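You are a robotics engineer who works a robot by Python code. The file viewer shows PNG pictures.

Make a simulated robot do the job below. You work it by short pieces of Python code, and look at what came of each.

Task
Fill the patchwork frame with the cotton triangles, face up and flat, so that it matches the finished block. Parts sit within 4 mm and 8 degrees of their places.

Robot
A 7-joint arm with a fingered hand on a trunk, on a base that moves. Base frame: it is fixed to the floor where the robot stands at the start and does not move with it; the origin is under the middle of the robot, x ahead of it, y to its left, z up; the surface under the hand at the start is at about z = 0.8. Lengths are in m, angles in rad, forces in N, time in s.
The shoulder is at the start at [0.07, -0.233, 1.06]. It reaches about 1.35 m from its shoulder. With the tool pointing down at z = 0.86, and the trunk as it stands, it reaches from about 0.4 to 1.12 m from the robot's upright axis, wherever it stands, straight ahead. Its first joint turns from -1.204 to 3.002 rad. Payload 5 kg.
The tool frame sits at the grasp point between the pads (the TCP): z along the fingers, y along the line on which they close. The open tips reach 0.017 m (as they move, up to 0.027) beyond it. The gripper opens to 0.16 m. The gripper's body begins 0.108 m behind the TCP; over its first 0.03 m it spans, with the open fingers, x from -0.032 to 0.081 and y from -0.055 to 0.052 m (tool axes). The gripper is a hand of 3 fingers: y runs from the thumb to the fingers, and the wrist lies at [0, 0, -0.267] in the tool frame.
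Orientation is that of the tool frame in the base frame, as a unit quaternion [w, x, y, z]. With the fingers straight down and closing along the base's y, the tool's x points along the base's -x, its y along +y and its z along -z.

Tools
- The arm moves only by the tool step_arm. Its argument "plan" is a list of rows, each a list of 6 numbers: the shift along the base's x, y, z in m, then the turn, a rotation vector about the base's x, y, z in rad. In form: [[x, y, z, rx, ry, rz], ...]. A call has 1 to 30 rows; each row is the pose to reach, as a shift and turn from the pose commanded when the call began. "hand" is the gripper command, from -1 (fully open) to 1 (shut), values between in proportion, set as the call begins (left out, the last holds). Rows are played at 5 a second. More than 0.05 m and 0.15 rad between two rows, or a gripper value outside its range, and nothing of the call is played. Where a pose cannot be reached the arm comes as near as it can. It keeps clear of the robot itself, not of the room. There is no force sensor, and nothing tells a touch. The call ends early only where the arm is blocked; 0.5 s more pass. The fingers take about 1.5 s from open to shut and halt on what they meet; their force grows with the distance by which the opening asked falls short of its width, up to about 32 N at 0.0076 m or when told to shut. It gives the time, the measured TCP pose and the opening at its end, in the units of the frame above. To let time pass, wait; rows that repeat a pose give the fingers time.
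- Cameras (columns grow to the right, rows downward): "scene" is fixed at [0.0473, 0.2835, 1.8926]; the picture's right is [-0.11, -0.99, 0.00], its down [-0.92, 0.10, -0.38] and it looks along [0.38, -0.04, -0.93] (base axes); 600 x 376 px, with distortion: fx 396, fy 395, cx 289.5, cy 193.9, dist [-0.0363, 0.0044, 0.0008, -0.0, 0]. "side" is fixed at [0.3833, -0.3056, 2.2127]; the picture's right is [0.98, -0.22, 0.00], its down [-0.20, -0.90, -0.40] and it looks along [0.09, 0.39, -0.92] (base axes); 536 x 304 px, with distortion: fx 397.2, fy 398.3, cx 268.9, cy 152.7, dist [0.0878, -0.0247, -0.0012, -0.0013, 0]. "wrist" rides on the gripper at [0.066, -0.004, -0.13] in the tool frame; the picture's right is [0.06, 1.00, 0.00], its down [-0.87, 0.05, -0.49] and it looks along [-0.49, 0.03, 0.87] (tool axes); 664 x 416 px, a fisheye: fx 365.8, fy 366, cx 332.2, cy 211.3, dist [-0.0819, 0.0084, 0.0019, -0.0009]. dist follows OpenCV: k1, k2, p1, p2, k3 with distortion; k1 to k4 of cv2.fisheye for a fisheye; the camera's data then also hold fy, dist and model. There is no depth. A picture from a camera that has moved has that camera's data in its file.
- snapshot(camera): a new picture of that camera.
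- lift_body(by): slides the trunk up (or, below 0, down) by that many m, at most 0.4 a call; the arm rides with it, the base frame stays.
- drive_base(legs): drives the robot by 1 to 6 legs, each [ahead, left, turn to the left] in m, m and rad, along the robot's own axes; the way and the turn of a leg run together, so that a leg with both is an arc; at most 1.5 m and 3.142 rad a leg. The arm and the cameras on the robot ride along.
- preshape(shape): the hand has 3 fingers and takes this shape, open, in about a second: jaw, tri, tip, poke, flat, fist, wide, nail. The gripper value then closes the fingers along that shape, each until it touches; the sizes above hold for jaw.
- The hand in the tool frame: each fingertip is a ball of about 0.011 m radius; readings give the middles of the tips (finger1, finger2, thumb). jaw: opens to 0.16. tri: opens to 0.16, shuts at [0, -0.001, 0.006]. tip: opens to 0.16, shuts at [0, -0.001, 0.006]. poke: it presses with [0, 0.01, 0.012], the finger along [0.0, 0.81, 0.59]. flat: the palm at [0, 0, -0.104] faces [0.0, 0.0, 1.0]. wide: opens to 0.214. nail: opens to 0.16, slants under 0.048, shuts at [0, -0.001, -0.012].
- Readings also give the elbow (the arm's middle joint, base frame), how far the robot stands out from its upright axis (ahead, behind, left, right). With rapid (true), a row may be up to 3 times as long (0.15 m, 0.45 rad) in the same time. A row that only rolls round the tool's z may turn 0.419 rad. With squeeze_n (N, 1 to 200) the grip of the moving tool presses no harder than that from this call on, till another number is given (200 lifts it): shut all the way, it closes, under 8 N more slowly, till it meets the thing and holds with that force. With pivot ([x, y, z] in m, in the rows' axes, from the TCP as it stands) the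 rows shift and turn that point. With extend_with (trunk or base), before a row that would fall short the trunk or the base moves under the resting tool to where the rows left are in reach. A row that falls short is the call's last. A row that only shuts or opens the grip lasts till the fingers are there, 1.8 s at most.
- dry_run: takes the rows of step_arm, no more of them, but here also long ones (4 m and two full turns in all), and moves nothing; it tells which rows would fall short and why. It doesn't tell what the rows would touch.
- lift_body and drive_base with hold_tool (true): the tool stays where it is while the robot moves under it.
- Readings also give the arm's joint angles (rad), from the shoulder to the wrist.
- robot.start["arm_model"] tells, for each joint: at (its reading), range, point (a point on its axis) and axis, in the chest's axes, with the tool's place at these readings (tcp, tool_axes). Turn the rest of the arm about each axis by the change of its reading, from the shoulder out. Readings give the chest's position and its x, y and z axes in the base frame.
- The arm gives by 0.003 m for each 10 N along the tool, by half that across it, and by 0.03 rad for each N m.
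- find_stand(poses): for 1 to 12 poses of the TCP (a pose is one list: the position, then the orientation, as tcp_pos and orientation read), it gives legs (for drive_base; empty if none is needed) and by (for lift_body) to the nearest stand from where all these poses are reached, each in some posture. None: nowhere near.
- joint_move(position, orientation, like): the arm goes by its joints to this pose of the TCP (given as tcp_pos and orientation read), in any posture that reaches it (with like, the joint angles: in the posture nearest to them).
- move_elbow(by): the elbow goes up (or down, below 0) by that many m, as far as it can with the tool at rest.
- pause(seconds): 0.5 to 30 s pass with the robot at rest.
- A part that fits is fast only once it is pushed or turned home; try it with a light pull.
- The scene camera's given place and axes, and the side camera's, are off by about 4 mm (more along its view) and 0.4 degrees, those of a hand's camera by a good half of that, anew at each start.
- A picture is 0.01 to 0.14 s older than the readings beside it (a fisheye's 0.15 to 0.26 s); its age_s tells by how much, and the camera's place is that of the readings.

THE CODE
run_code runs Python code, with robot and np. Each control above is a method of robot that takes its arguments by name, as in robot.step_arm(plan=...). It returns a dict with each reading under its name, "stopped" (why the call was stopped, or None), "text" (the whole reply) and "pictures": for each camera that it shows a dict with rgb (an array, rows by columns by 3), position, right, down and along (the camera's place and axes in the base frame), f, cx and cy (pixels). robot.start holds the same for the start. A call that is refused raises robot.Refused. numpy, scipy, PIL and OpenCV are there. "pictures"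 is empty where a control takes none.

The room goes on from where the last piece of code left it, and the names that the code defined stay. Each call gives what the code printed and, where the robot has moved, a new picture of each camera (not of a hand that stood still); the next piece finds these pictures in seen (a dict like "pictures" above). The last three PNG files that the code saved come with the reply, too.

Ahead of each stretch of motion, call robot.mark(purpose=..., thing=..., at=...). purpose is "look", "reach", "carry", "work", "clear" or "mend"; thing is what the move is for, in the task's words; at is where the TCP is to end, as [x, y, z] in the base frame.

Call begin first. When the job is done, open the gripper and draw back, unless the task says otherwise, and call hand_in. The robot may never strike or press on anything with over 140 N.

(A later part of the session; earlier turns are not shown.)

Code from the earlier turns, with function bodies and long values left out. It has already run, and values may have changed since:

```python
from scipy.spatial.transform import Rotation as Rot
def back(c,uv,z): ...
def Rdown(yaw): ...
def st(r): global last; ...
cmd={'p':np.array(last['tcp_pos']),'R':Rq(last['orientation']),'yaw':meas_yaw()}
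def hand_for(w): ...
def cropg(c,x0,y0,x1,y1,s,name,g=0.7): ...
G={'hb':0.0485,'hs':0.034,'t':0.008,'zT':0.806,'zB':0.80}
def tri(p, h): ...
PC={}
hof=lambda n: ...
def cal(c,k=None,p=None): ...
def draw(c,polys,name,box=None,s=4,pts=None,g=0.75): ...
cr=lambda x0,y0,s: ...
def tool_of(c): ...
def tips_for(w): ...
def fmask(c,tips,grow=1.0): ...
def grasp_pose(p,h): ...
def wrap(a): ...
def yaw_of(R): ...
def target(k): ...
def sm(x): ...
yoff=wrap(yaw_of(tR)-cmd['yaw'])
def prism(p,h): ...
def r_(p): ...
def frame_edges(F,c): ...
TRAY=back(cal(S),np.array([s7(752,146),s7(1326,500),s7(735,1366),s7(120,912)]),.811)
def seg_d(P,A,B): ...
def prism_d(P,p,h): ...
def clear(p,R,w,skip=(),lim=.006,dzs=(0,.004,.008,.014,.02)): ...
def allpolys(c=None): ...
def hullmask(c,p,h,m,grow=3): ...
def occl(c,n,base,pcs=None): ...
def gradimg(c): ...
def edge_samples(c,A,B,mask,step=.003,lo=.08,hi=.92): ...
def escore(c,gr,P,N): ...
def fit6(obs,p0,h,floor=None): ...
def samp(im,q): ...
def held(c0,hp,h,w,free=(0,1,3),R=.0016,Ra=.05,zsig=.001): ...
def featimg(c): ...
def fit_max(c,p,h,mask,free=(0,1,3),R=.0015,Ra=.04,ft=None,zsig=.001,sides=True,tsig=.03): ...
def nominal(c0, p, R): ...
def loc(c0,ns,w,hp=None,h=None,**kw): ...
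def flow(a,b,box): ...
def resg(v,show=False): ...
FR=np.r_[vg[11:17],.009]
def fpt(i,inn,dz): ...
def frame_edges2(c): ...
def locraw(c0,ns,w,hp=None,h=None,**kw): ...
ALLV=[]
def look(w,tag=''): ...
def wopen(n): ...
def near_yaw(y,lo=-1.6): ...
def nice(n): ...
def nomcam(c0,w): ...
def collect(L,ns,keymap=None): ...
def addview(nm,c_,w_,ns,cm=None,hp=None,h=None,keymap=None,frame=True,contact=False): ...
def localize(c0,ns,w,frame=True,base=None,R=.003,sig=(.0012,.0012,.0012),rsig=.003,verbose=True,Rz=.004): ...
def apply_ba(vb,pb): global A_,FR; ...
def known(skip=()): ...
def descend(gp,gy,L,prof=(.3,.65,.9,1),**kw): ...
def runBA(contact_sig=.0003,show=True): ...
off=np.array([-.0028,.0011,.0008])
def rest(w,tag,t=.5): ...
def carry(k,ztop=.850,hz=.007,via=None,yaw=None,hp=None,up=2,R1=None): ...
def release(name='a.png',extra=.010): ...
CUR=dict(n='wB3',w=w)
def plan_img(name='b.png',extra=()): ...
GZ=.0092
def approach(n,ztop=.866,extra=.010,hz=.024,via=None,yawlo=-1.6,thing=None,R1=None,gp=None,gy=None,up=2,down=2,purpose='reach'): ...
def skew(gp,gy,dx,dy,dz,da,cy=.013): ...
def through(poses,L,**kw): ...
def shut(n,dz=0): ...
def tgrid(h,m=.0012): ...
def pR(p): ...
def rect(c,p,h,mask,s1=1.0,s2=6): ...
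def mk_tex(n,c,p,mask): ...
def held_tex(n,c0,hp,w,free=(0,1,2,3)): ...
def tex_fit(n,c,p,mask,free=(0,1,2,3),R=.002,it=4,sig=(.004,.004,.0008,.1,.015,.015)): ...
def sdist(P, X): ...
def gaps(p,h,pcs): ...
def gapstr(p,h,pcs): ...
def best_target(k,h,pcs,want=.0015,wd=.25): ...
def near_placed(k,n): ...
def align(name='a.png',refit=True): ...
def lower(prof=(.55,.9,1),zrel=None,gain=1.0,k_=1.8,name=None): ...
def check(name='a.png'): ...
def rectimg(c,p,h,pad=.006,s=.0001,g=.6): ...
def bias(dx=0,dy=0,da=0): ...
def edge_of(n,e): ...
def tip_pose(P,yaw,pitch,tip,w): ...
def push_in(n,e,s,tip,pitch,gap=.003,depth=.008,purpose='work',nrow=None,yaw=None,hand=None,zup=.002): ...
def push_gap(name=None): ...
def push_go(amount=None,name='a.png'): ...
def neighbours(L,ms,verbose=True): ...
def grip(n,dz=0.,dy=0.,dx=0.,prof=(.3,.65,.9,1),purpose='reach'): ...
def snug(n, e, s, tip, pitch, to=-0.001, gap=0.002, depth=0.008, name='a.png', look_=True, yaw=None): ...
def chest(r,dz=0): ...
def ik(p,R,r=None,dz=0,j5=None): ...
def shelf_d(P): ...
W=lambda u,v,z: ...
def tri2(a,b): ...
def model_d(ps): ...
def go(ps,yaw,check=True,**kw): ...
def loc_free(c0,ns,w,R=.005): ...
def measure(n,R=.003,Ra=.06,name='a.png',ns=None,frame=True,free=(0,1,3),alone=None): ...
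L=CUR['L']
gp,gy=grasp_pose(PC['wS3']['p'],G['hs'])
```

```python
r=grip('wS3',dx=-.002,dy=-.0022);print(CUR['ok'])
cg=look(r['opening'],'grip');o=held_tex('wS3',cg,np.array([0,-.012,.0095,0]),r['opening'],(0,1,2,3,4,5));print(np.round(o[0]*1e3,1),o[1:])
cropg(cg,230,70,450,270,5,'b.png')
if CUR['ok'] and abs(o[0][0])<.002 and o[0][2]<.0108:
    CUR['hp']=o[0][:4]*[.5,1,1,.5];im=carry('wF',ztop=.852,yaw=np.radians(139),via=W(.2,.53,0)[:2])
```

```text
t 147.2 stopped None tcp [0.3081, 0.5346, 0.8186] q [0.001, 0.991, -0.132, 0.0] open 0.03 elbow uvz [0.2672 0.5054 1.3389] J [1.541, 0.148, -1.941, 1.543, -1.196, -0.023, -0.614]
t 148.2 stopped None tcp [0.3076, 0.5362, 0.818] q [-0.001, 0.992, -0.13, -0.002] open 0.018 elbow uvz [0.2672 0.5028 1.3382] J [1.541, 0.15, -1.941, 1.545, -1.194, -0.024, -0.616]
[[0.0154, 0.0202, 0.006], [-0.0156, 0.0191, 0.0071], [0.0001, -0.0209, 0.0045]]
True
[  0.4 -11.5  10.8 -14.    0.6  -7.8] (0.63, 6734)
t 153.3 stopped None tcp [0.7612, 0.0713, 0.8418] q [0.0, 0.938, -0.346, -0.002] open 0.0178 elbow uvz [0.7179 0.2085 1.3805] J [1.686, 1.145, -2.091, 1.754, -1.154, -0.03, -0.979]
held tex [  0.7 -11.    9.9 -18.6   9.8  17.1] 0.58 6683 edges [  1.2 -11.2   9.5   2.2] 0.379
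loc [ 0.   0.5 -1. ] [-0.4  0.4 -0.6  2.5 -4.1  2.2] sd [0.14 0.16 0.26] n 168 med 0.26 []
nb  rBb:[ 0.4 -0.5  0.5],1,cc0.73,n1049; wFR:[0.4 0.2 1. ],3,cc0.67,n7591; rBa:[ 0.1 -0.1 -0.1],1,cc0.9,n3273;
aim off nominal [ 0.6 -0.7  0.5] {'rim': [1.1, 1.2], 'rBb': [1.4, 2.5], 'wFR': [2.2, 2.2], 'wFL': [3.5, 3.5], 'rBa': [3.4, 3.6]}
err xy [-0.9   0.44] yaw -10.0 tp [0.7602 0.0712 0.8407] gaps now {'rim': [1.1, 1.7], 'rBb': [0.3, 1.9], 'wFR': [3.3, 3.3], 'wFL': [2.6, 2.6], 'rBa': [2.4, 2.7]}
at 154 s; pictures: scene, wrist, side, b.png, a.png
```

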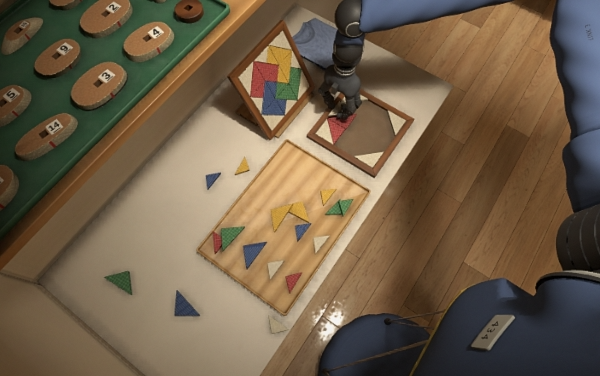

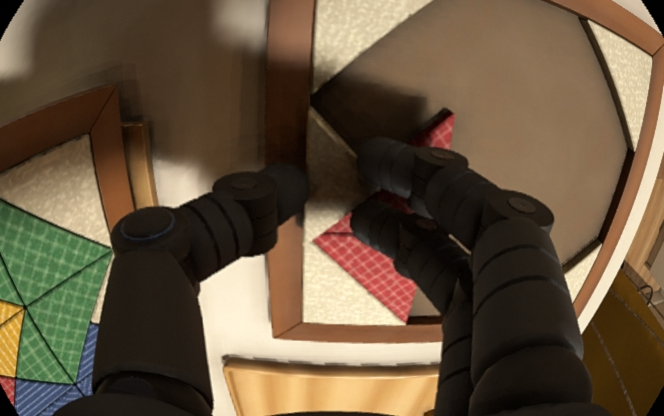

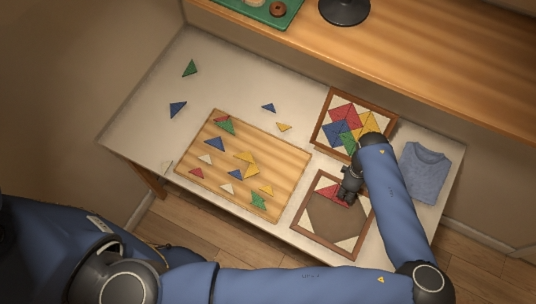

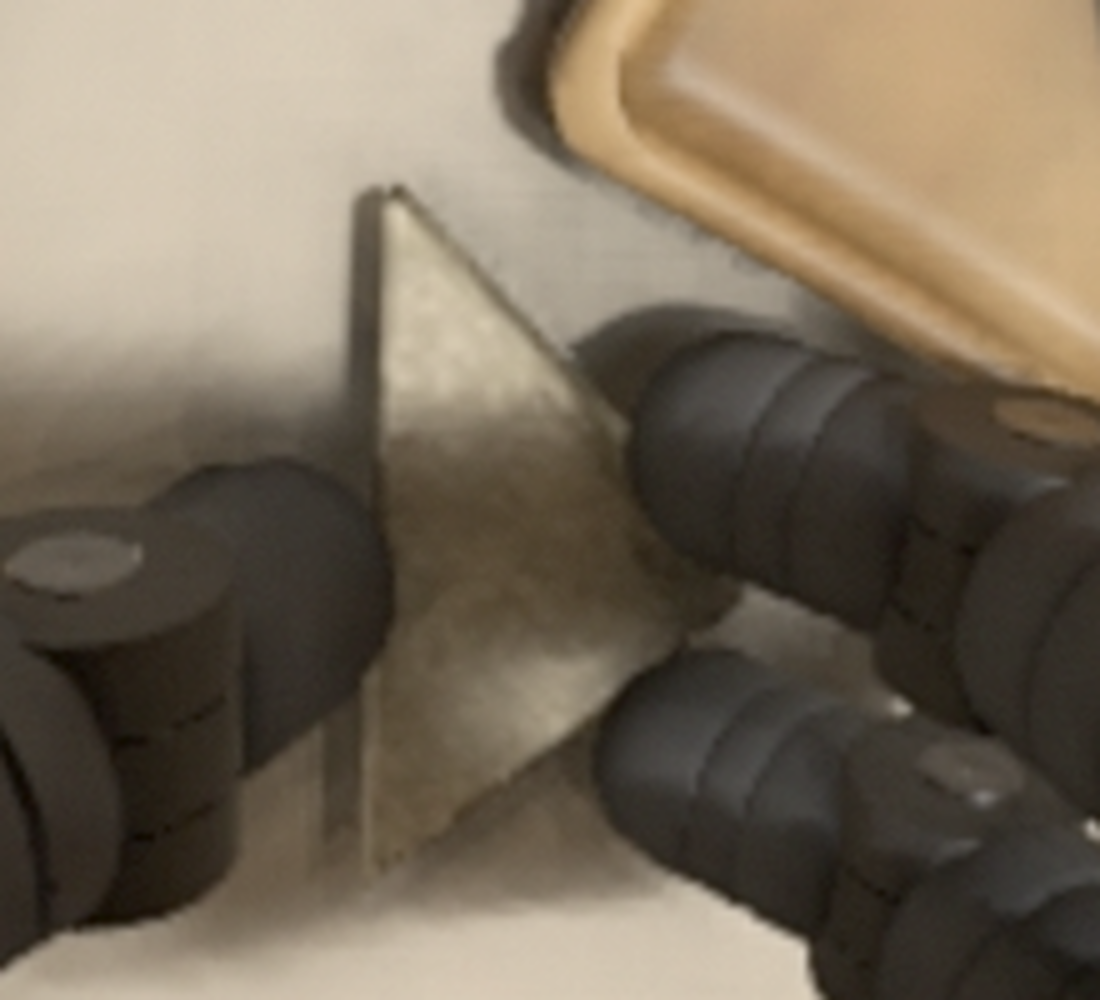

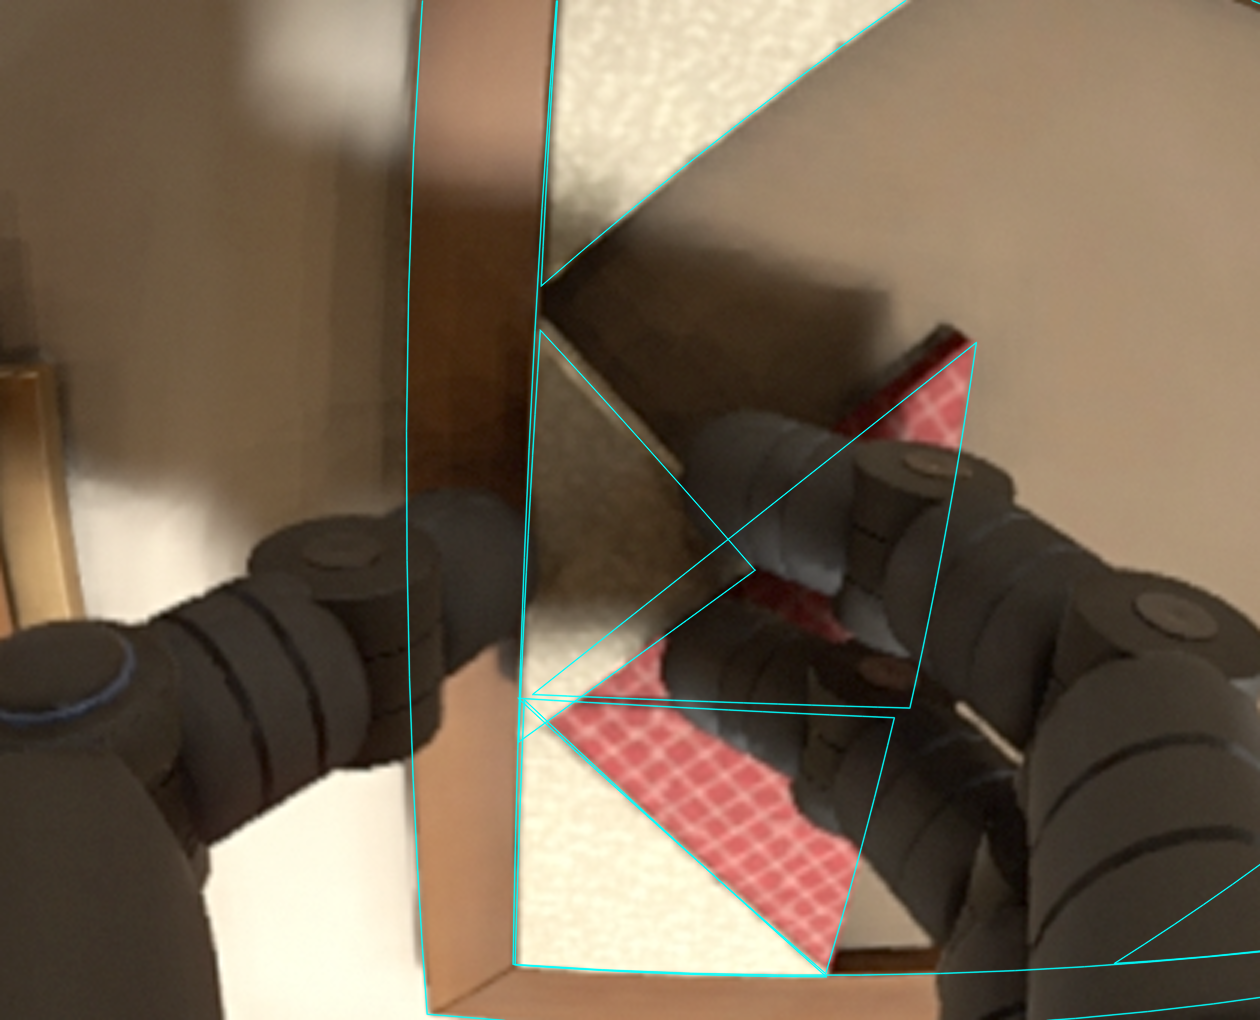

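```python
bias(.4,.4)
lower(gain=.9)
if CUR['mingap']>.001: im=release()
```

```text
t 154.6 stopped None tcp [0.7617, 0.0691, 0.8374] q [0.0, 0.94, -0.342, -0.002] open 0.0178 elbow uvz [0.7185 0.2124 1.3811] J [1.679, 1.145, -2.093, 1.749, -1.145, -0.031, -0.993]
held tex [  0.6 -11.   10.2 -20.3   9.8  20.5] 0.57 6661 edges [  1.3 -11.3   9.5   4.2] 0.384
loc [0.5 0.  0. ] [ 0.4 -0.  -0.1  1.1 -1.1  0.4] sd [0.14 0.18 0.27] n 178 med 0.29 []
nb  rBb:[ 1.2 -0.3  1.6],1,cc0.74,n1140; wFR:[0.3 0.4 1. ],3,cc0.68,n8474; rBa:[ 0.1  0.1 -0.3],0,cc0.9,n5034;
aim off nominal [ 0.6 -0.7  0.5] {'rim': [1.1, 1.2], 'rBb': [1.4, 2.5], 'wFR': [2.0, 2.0], 'wFL': [3.5, 3.5], 'rBa': [3.5, 3.8]}
err xy [ 0.66 -0.26] yaw -3.5 tp [0.762  0.0698 0.8354] gaps now {'rim': [1.2, 1.4], 'rBb': [2.0, 3.2], 'wFR': [1.2, 1.2]}
worst corner mm 0.76 min gap 1.19
t 156.1 stopped None tcp [0.7617, 0.069, 0.8375] q [0.0, 0.94, -0.342, -0.002] open 0.0272 elbow uvz [0.7172 0.2065 1.3802] J [1.679, 1.145, -2.093, 1.749, -1.145, -0.031, -0.993]
loc [0.5 0.  0. ] [ 0.3 -0.  -0.2  0.9 -1.   0.8] sd [0.12 0.16 0.25] n 197 med 0.29 []
tex 0.67 edges-tex [  0.1  -1.  -12. ] 0.4 corner heights [-1.3 -1.7 -0.8] 0.67
nb  rBb:[0.8 0.  1.2],-1,cc0.83,n2588; wFR:[0.3 0.5 1. ],3,cc0.69,n8470; rBa:[ 0.1  0.1 -0.2],3,cc0.92,n8195;
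placed wF err [ 1.3  -1.51] 26.7 slide in tool axes [-0.01 -0.03] 29.6 gaps {'rim': [0.4, 2.2], 'rBb': [1.7, 1.9], 'wFR': [0.8, 0.8]}
at 156 s; pictures: scene, wrist, side, a.png
```

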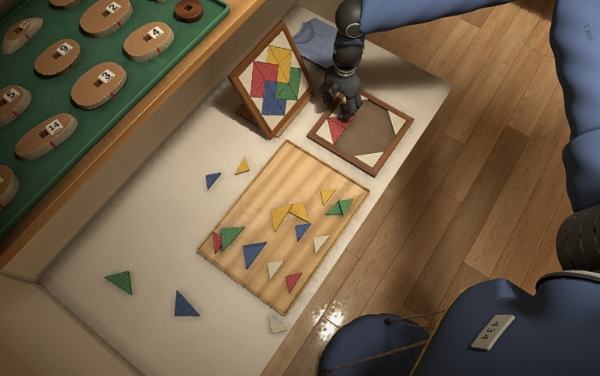

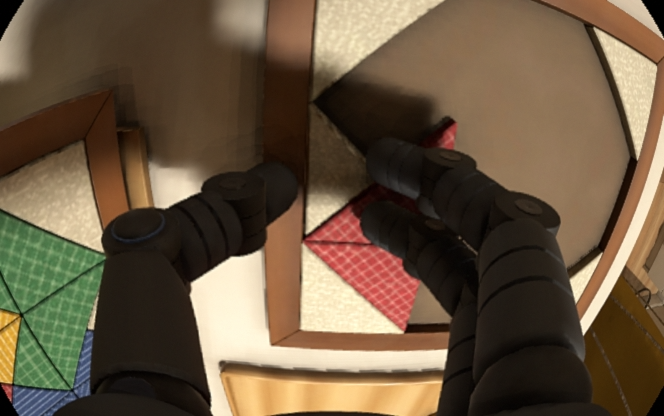

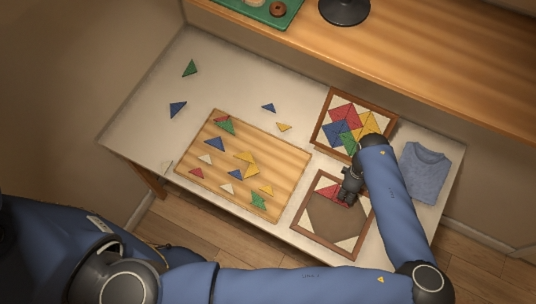

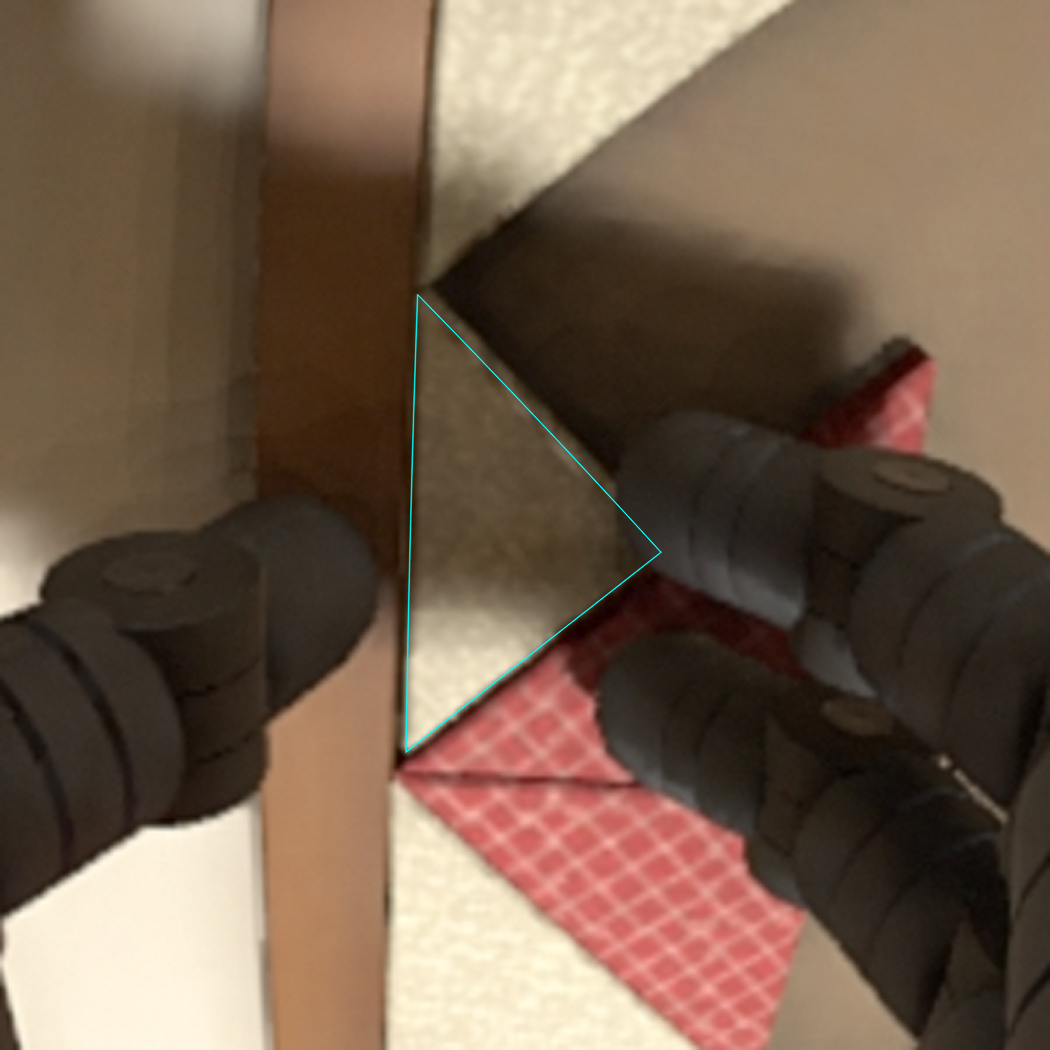

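```python
approach('yS2',ztop=.856,hz=.022,extra=.009,via=W(.26,.53,0)[:2])
im=measure('yS2',R=.004)
```

```text
t 159.8 stopped None tcp [0.5952, 0.3802, 0.8413] q [0.002, 0.964, -0.267, -0.001] open 0.0295 elbow uvz [0.5044 0.4282 1.3795] J [1.607, 0.597, -1.998, 1.6, -1.166, 0.017, -0.731]
loc [-2.5  0.5  2. ] [-2.5  0.1  2.  -0.4 -0.4 -1.4] sd [1.23 0.89 1.12] n 18 med 0.14 []
yS2 moved [-0.8 -0.5  0.   0.1] 0.361 [80, 61, 40] z by size 1.8 tp [0.5937 0.3808 0.8422]
clear {}
at 160 s; pictures: scene, wrist, side, a.png
```

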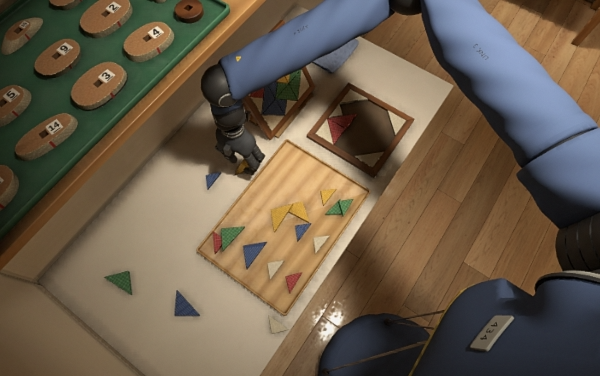

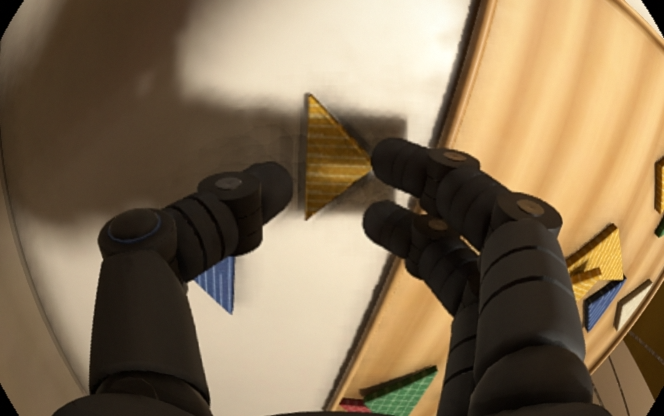

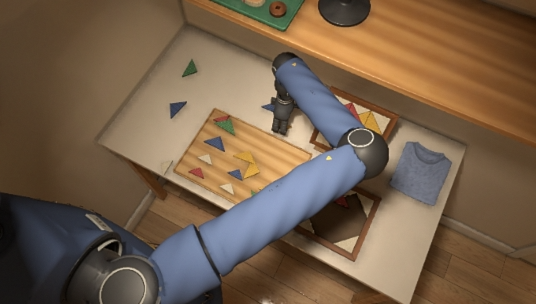

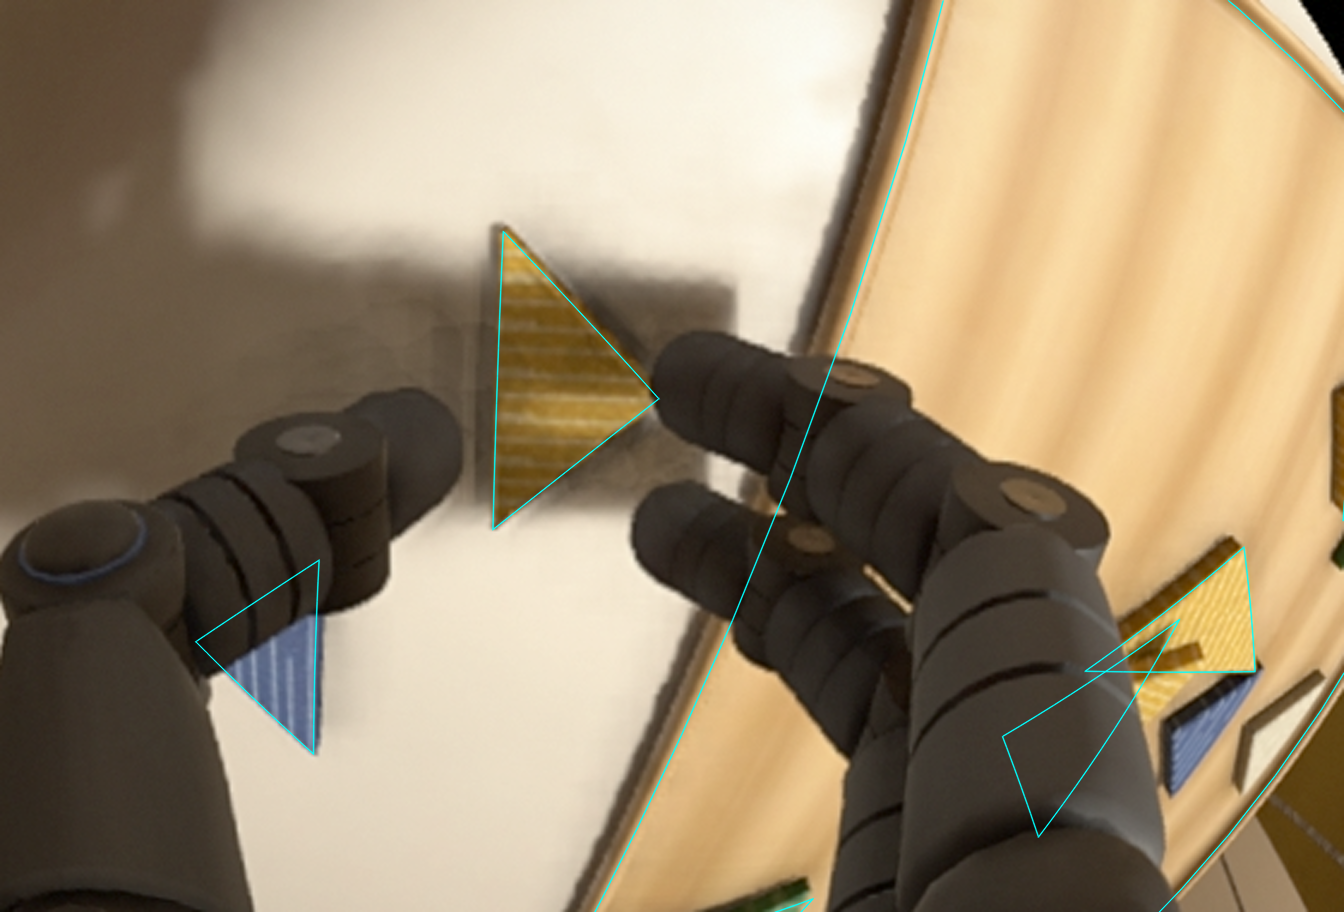

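```python
im=measure('yS2',alone=['yS2'],name=None)
gp,gy=grasp_pose(PC['yS2']['p'],G['hs']);gp[2]=G['zB']+GZ;cl=clear(gp,Rdown(gy),CUR['w'],skip=('yS2',),lim=.02);print(cl)
if min(list(cl.values())+[99])>4:
    r=grip('yS2');print(CUR['ok'])
    if CUR['ok']: im=carry('ySo',ztop=.852,yaw=np.radians(49),via=W(.26,.52,0)[:2])
```

```text
yS2 [ 3.2 -0.4  0.3  0.6] 0.37 [78, 61, 40]
camera z corrected by -0.18
yS2 moved [0. 0. 0. 0.] 0.37 [78, 61, 40] z by size 0.0 tp [0.5962 0.3807 0.84  ]
clear {}
{(0, 'rim'): 19.6, (1, 'rim'): 15.0}
t 161.4 stopped None tcp [0.6004, 0.3798, 0.82] q [0.002, 0.964, -0.264, -0.002] open 0.0295 elbow uvz [0.503  0.4284 1.3619] J [1.581, 0.593, -2.004, 1.576, -1.145, 0.005, -0.757]
t 162.7 stopped None tcp [0.6003, 0.3798, 0.8201] q [0.002, 0.964, -0.264, -0.002] open 0.0164 elbow uvz [0.503  0.4284 1.3619] J [1.581, 0.593, -2.004, 1.578, -1.145, 0.005, -0.757]
[[0.0154, 0.0174, 0.0059], [-0.0154, 0.0194, 0.0061], [-0.0005, -0.0225, 0.0043]]
True
t 166.9 stopped None tcp [0.7641, 0.0385, 0.8417] q [0.002, -0.416, 0.909, 0.0] open 0.0151 elbow uvz [0.7353 0.17   1.3539] J [1.545, 1.223, -1.904, 1.77, -1.22, -0.087, 0.543]
held tex [ -3.5 -13.6  13.2  20.   14.8  22.2] 0.14 6245 edges [  3.1 -12.2   9.5  -3.5] 0.251
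loc [ 2.5  0.  -2. ] [ 2.4  0.1 -1.9  2.1 -3.5 -2. ] sd [0.19 0.21 0.14] n 150 med 0.14 []
nb  rBb:[0.9 0.  0.6],-6,cc0.91,n6661; wF:[0. 0. 0.],0,cc0.0,n196; wFR:[ 1.1  0.4 -0.9],4,cc0.55,n6089; rBa:[1.  0.2 0.2],-1,cc0.95,n10388;
aim off nominal [ -0.8  -4.  -90.4] {'rBb': [1.1, 1.1], 'wF': [1.2, 1.3], 'wFR': [2.1, 6.2]}
err xy [1.14 1.83] yaw 84.9 tp [0.765  0.0389 0.8394] gaps now {'rim': [3.4, 36.7], 'rBb': [-0.7, 0.3], 'wF': [1.3, 1.9], 'wFR': [2.7, 3.4]}
at 168 s; pictures: scene, wrist, side, a.png
```

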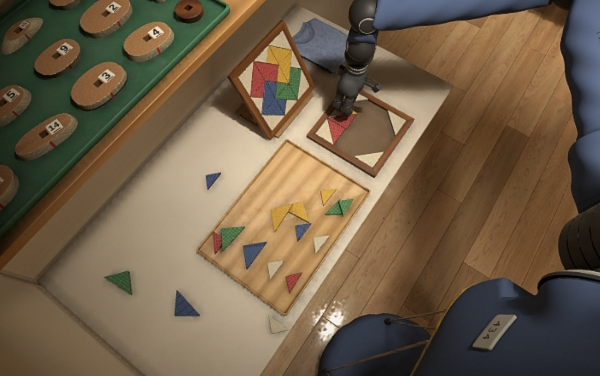

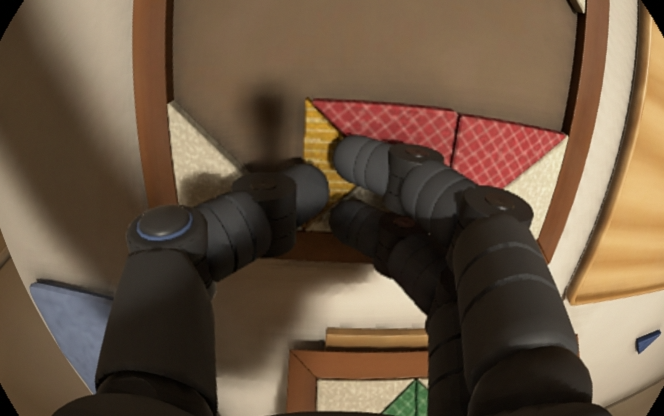

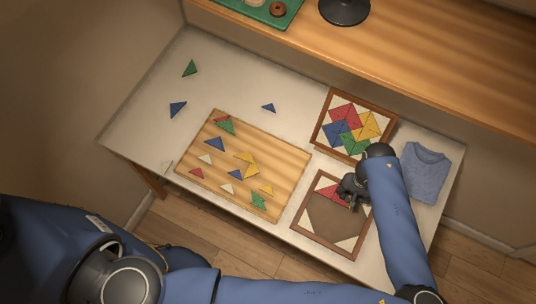

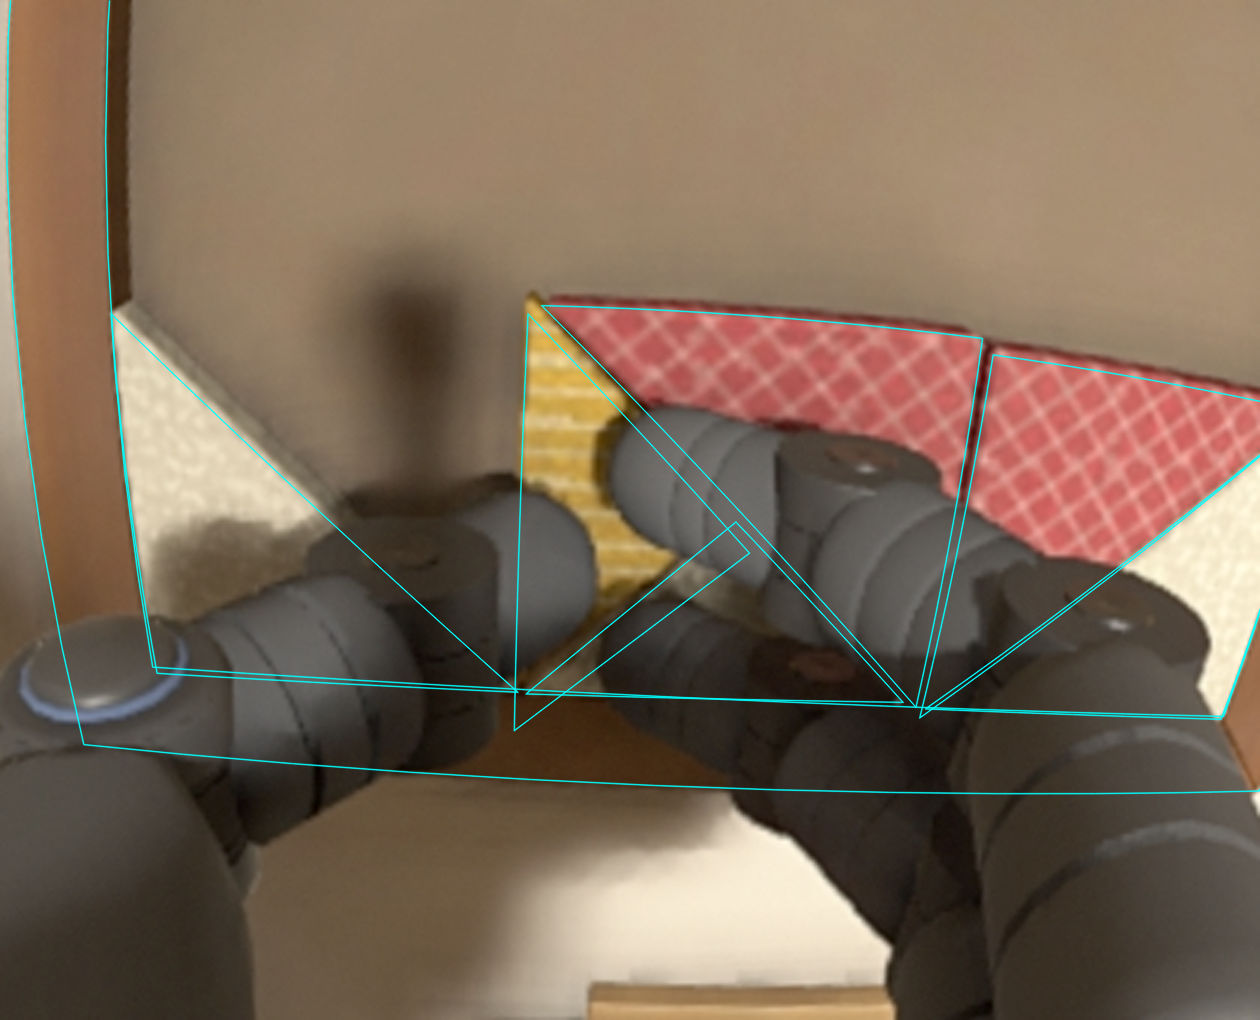

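```python
print(last['opening'],last['fingertips'])
c=look(.0,'slip');CUR['pic']=c;CUR['w']=max(last['opening'],.0005)
tg=target('ySo');PC['yS2']={'p':tg.copy(),'lvl':None,'in':'ySo'}
L=loc(c,known(('yS2',)),CUR['w']);CUR['Lr']=L
f=cr(130,0,3);a=back(L,f(529,298),G['zF']);print('corner vs target',np.round((a-tri(tg,G['hs']))*1e3,1))
m=fmask(c,tips_for(CUR['w']),.95)
pe,e,k=fit_max(L,tg,G['hs'],m,R=.004,Ra=.1,sides=False);print('edges',np.round((pe-tg)*1e3,1),e,k)
pt,cc_,k=tex_fit('yS2',L,pe,m,free=(0,1,3),R=.003);print('tex',np.round((pt-tg)*1e3,1),cc_,k)
p6,cc_,k=tex_fit('yS2',L,pt,m,free=(0,1,2,3,4,5),R=.0004,sig=(.004,.004,.004,.1,.15,.15),it=6);print('tex6',np.round((p6-tg)*1e3,1),cc_,k,np.round((tri(p6,G['hs'])[:,2]-G['zF'])*1e3,1))
draw(L,[tri(pe,G['hs'])],'a.png',(260,70,420,260),6,g=.6)
cropg(c,260,70,420,260,6,'b.png',.55)
```

```text
0.0 [[0.0148, 0.0074, 0.0064], [-0.0147, 0.0076, 0.007], [0.0004, -0.0097, 0.0049]]
loc [ 2.5  0.  -2. ] [ 2.3  0.3 -1.8  1.4 -5.  -1.5] sd [0.12 0.18 0.11] n 156 med 0.11 []
corner vs target [[  5.1 -48.7   0. ]
 [  1.6  -1.5   0. ]
 [-42.  -52.2   0. ]]
edges [  1.8  -2.2   0.  -18.2   0.    0. ] 0.42032115004732873 [21, 27, 14]
tex [ 1.9 -1.8  0.   0.4  0.   0. ] 0.66 3096
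tex6 [   2.9   -0.6   -4.3   25.1  -60.6 -116.2] 0.67 3169 [-0.4 -6.3 -2.2]
at 168 s; pictures: a.png, b.png
```

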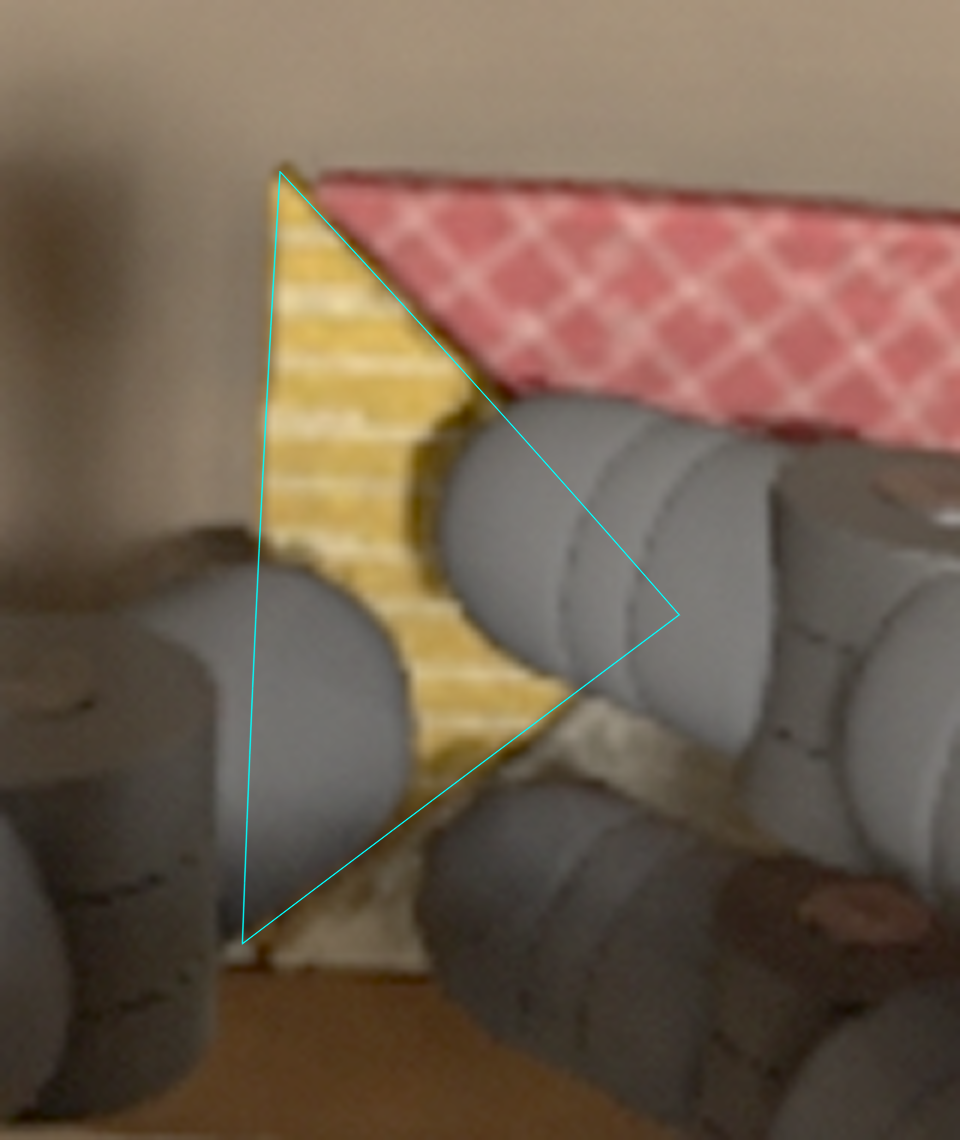

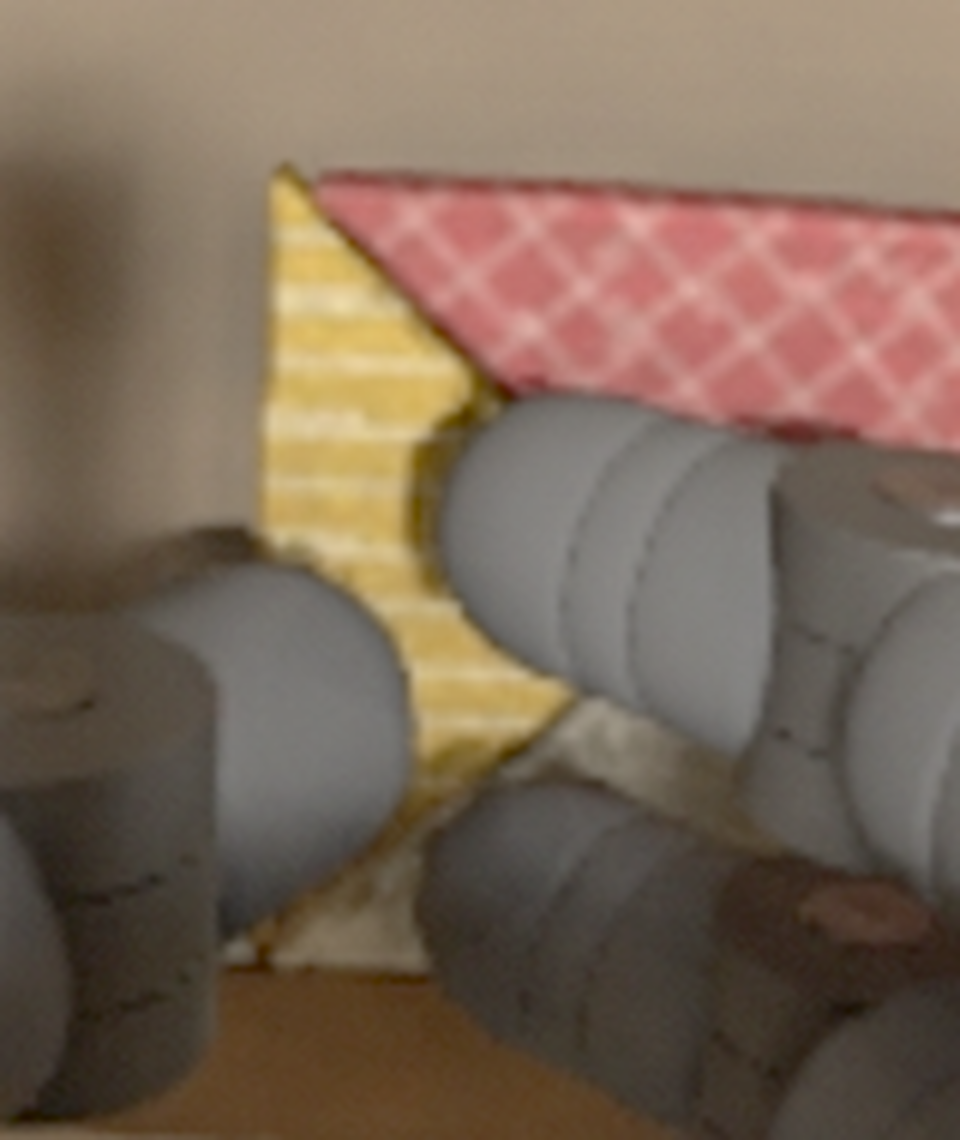

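```python
PC['yS2']['p']=np.r_[(pe[:4]+pt[:4])/2,0,0]
def snug(n,e,s,tip,pitch,to=-.001,gap=.002,depth=.0095,name='a.png',yaw=None,w=None,pre=0,purpose='work'):
    A,t,no=edge_of(n,e);kw={}
    if w is not None: CUR['w']=w;kw['hand']=hand_for(w)
    w=CUR['w'];ang=np.arctan2(no[1],no[0]);y=ang-np.pi/2+(np.pi if tip=='thumb' else 0);y=cmd['yaw']+wrap(y-cmd['yaw']) if yaw is None else yaw
    if abs(y-cmd['yaw'])<.06: y=cmd['yaw']
    rr=.0108 if tip=='thumb' else .0102;h=hof(n);e_=(tri(PC[n]['p'],h)-tri(target(PC[n]['in']),h))[:,:2];out=float(e_[{'hyp':[1,2],'L':[0,1],'R':[0,2]}[e]].mean(0)@no);am=out-to
    zc=.8342-(.005 if tip=='thumb' else .0065)-depth;P=np.r_[A+t*s+no*(rr+gap),zc];L=CUR['Lr'];dp=cmd['p']-L['tp'];CUR['push']=dict(n=n,e=e,tip=tip,rr=rr)
    p1,R1=tip_pose(P,y,pitch,tip,w);v=-np.r_[no,0]*(gap+am);print('out',round(out*1e3,1),'push',round(am*1e3,1),'tips z',np.round((p1+R1.apply(tips_for(w)))[:,2],4))
    robot.mark(purpose=purpose,thing=nice(n),at=(p1+v).tolist())
    p0=cmd['p'].copy();y0=cmd['yaw'];hi=tip_pose(P+[0,0,depth+.002],y,0,tip,w)[0]+dp;ps=[]
    N=pre if (abs(y-y0)<.06 and np.linalg.norm((hi-p0)[:2])<.005) else int(max(2,pre,np.ceil(abs(y-y0)/.14),np.ceil(np.linalg.norm(hi-p0)/.025)))
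    for i in range(1,N+1):
        s_=i/N;ps.append((np.r_[(p0+(hi-p0)*s_)[:2],max(hi[2],p0[2]+(hi[2]-p0[2])*s_)],Rdown(y0+(y-y0)*s_)))
    pm,Rm=tip_pose(P+np.r_[no*.001,depth*.4],y,pitch*.6,tip,w);ps+=[(pm+dp,Rm),(p1+dp,R1),(p1+dp+v*.6,R1),(p1+dp+v,R1)]
    go(ps,y,**kw);PC[n]['p'][:2]-=no*am*.8;CUR['pic']=rest(w,'pushed');push_gap(name)
snug('yS2','hyp',G['hs'],'thumb',-.16,to=0,w=.0454,pre=4)
```

```text
out 2.7 push 2.7 tips z [0.829  0.829  0.8197]
t 169.6 stopped None tcp [0.7525, 0.0441, 0.8331] q [-0.034, -0.414, 0.907, 0.073] open 0.045 elbow uvz [0.7438 0.1546 1.351 ] J [1.531, 1.255, -1.911, 1.733, -1.127, 0.066, 0.475]
loc [ 1.5 -0.5 -1. ] [ 2.1 -0.4 -1.1  1.4  2.9 -3.6] sd [0.11 0.12 0.11] n 183 med 0.19 []
nb  rBb:[0.9 0.  0.6],-8,cc0.88,n10487; wF:[ 1.1  0.9 -1. ],-23,cc0.63,n6804; wFR:[0.8 0.5 0.1],0,cc0.49,n3904; rBa:[1.3 0.1 0.4],0,cc0.9,n6427;
cc 0.93 tip gap -1.32 tip z [0.8203] edge out of place 1.19 err [ 0.74 -0.97] 15.4 {'rim': [2.1, 36.1], 'rBb': [0.4, 0.4], 'wF': [1.1, 1.6], 'wFR': [2.5, 2.5]}
at 170 s; pictures: scene, wrist, side, a.png
```

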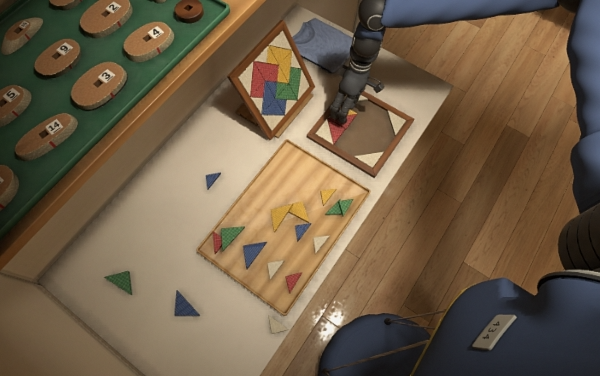

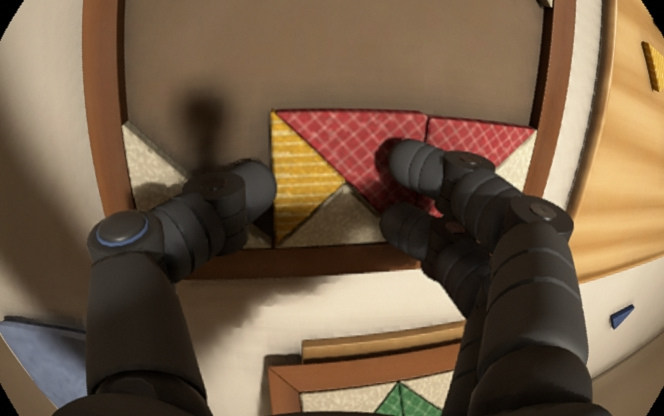

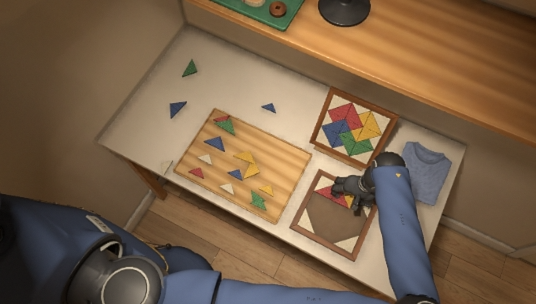

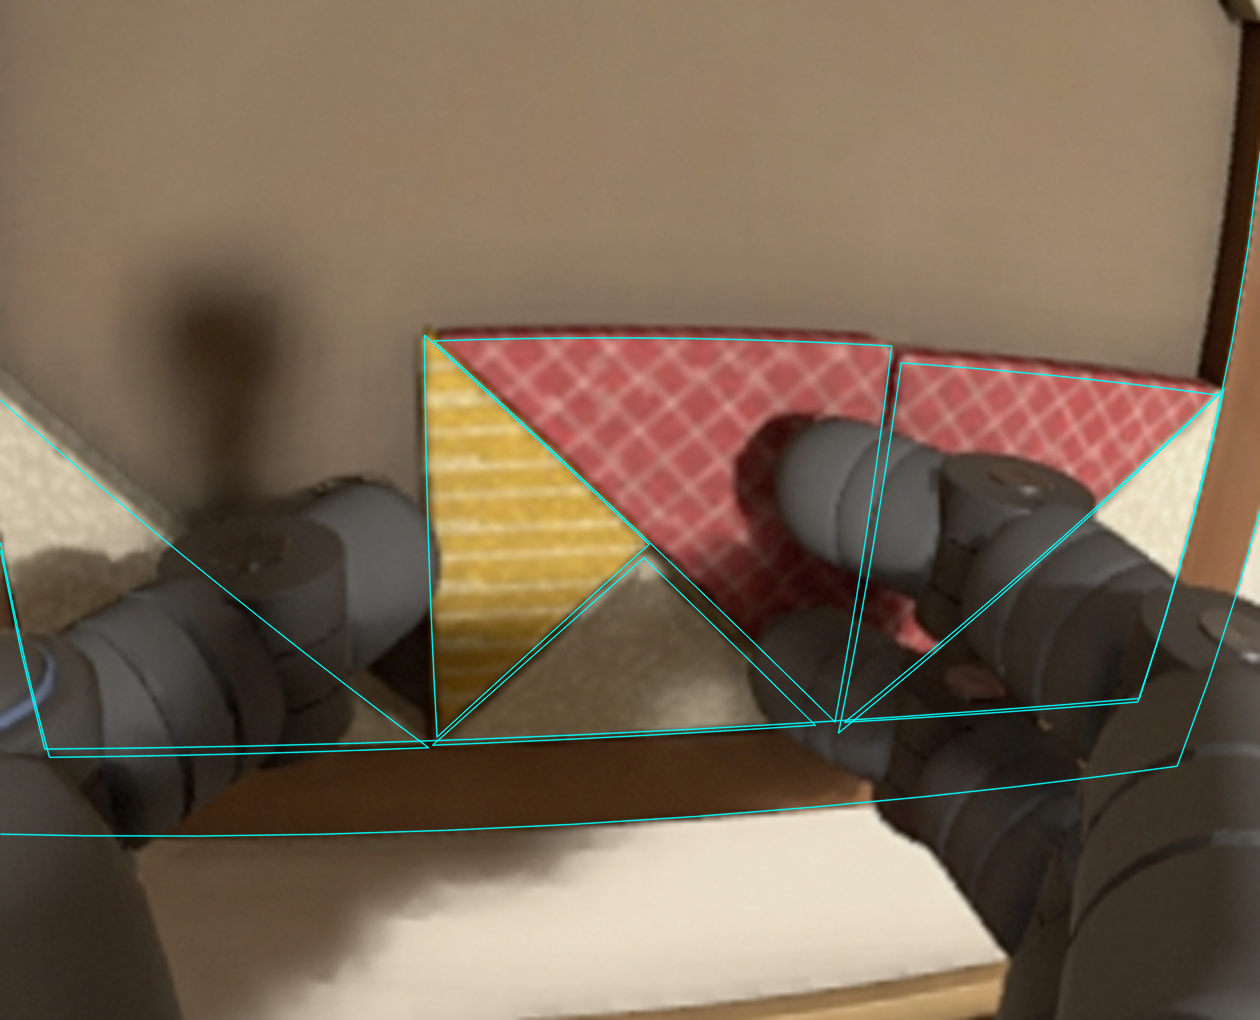

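```python
for i,c_ in enumerate(ALLV):
    if 'cmd' in c_ and np.linalg.norm(c_['cmd'][0][:2]-FR[:2])<.16: print(i,c_['tag'],round(c_['w'],4),np.round(c_['cmd'][0],3),round(np.degrees(yaw_of(c_['cmd'][1].as_matrix()))),[k for k,v_ in c_['PC'].items() if v_['in']])
```

```text
9 over 0.0325 [ 0.583 -0.01   0.839] -266 ['wB1']
10 low 0.0325 [ 0.582 -0.01   0.833] -265 ['wB1']
11 released 0.0425 [ 0.582 -0.01   0.833] -265 ['wB1']
17 over 0.0318 [0.729 0.051 0.839] -266 ['wB1', 'wB2']
18 low 0.0318 [0.728 0.05  0.823] -265 ['wB1', 'wB2']
19 released 0.0418 [0.728 0.05  0.823] -265 ['wB1', 'wB2']
22 over 0.0327 [0.697 0.078 0.839] -176 ['rB1', 'wB1', 'wB2']
23 low 0.0327 [0.696 0.079 0.832] -175 ['rB1', 'wB1', 'wB2']
24 low 0.0327 [0.696 0.078 0.833] -176 ['rB1', 'wB1', 'wB2']
25 released 0.0427 [0.696 0.078 0.833] -176 ['rB1', 'wB1', 'wB2']
26 prepush 0.0427 [0.689 0.082 0.829] -220 ['rB1', 'wB1', 'wB2', 'rB2']
27 pushed 0.0427 [0.692 0.086 0.829] -220 ['rB1', 'wB1', 'wB2', 'rB2']
29 over 0.031 [0.822 0.008 0.84 ] -86 ['rB1', 'wB1', 'wB2', 'rB2']
30 low 0.031 [0.82  0.009 0.832] -86 ['rB1', 'wB1', 'wB2', 'rB2']
31 low 0.031 [0.819 0.008 0.832] -86 ['rB1', 'wB1', 'wB2', 'rB2']
32 low 0.031 [0.819 0.008 0.832] -86 ['rB1', 'wB1', 'wB2', 'rB2']
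33 released 0.041 [0.819 0.008 0.832] -86 ['rB1', 'wB1', 'wB2', 'rB2']
34 pushed 0.041 [0.823 0.009 0.829] -86 ['rB1', 'wB3', 'wB1', 'wB2', 'rB2']
36 over 0.0324 [ 0.712 -0.121  0.84 ] -176 ['rB1', 'wB3', 'wB1', 'wB2', 'rB2']
37 low 0.0324 [ 0.71  -0.12   0.833] -175 ['rB1', 'wB3', 'wB1', 'wB2', 'rB2']
38 released 0.0424 [ 0.71  -0.12   0.833] -175 ['rB1', 'wB3', 'wB1', 'wB2', 'rB2']
39 pushed 0.0424 [ 0.708 -0.123  0.83 ] -178 ['rB1', 'wB4', 'wB3', 'wB1', 'wB2', 'rB2']
42 over 0.0178 [0.763 0.07  0.84 ] -220 ['rB1', 'wB4', 'wB3', 'wB1', 'wB2', 'rB2']
43 low 0.0178 [0.764 0.069 0.835] -220 ['rB1', 'wB4', 'wB3', 'wB1', 'wB2', 'rB2']
44 released 0.0278 [0.764 0.069 0.835] -220 ['rB1', 'wB4', 'wB3', 'wB1', 'wB2', 'rB2']
46 over 0.0151 [0.765 0.038 0.84 ] 49 ['rB1', 'wB4', 'wS3', 'wB3', 'wB1', 'wB2', 'rB2']
47 slip 0.0 [0.765 0.038 0.84 ] 49 ['rB1', 'wB4', 'wS3', 'wB3', 'wB1', 'wB2', 'rB2']
48 pushed 0.0454 [0.755 0.044 0.831] 49 ['rB1', 'wB4', 'yS2', 'wS3', 'wB3', 'wB1', 'wB2', 'rB2']
at 170 s; pictures: none, as the robot has not moved
```

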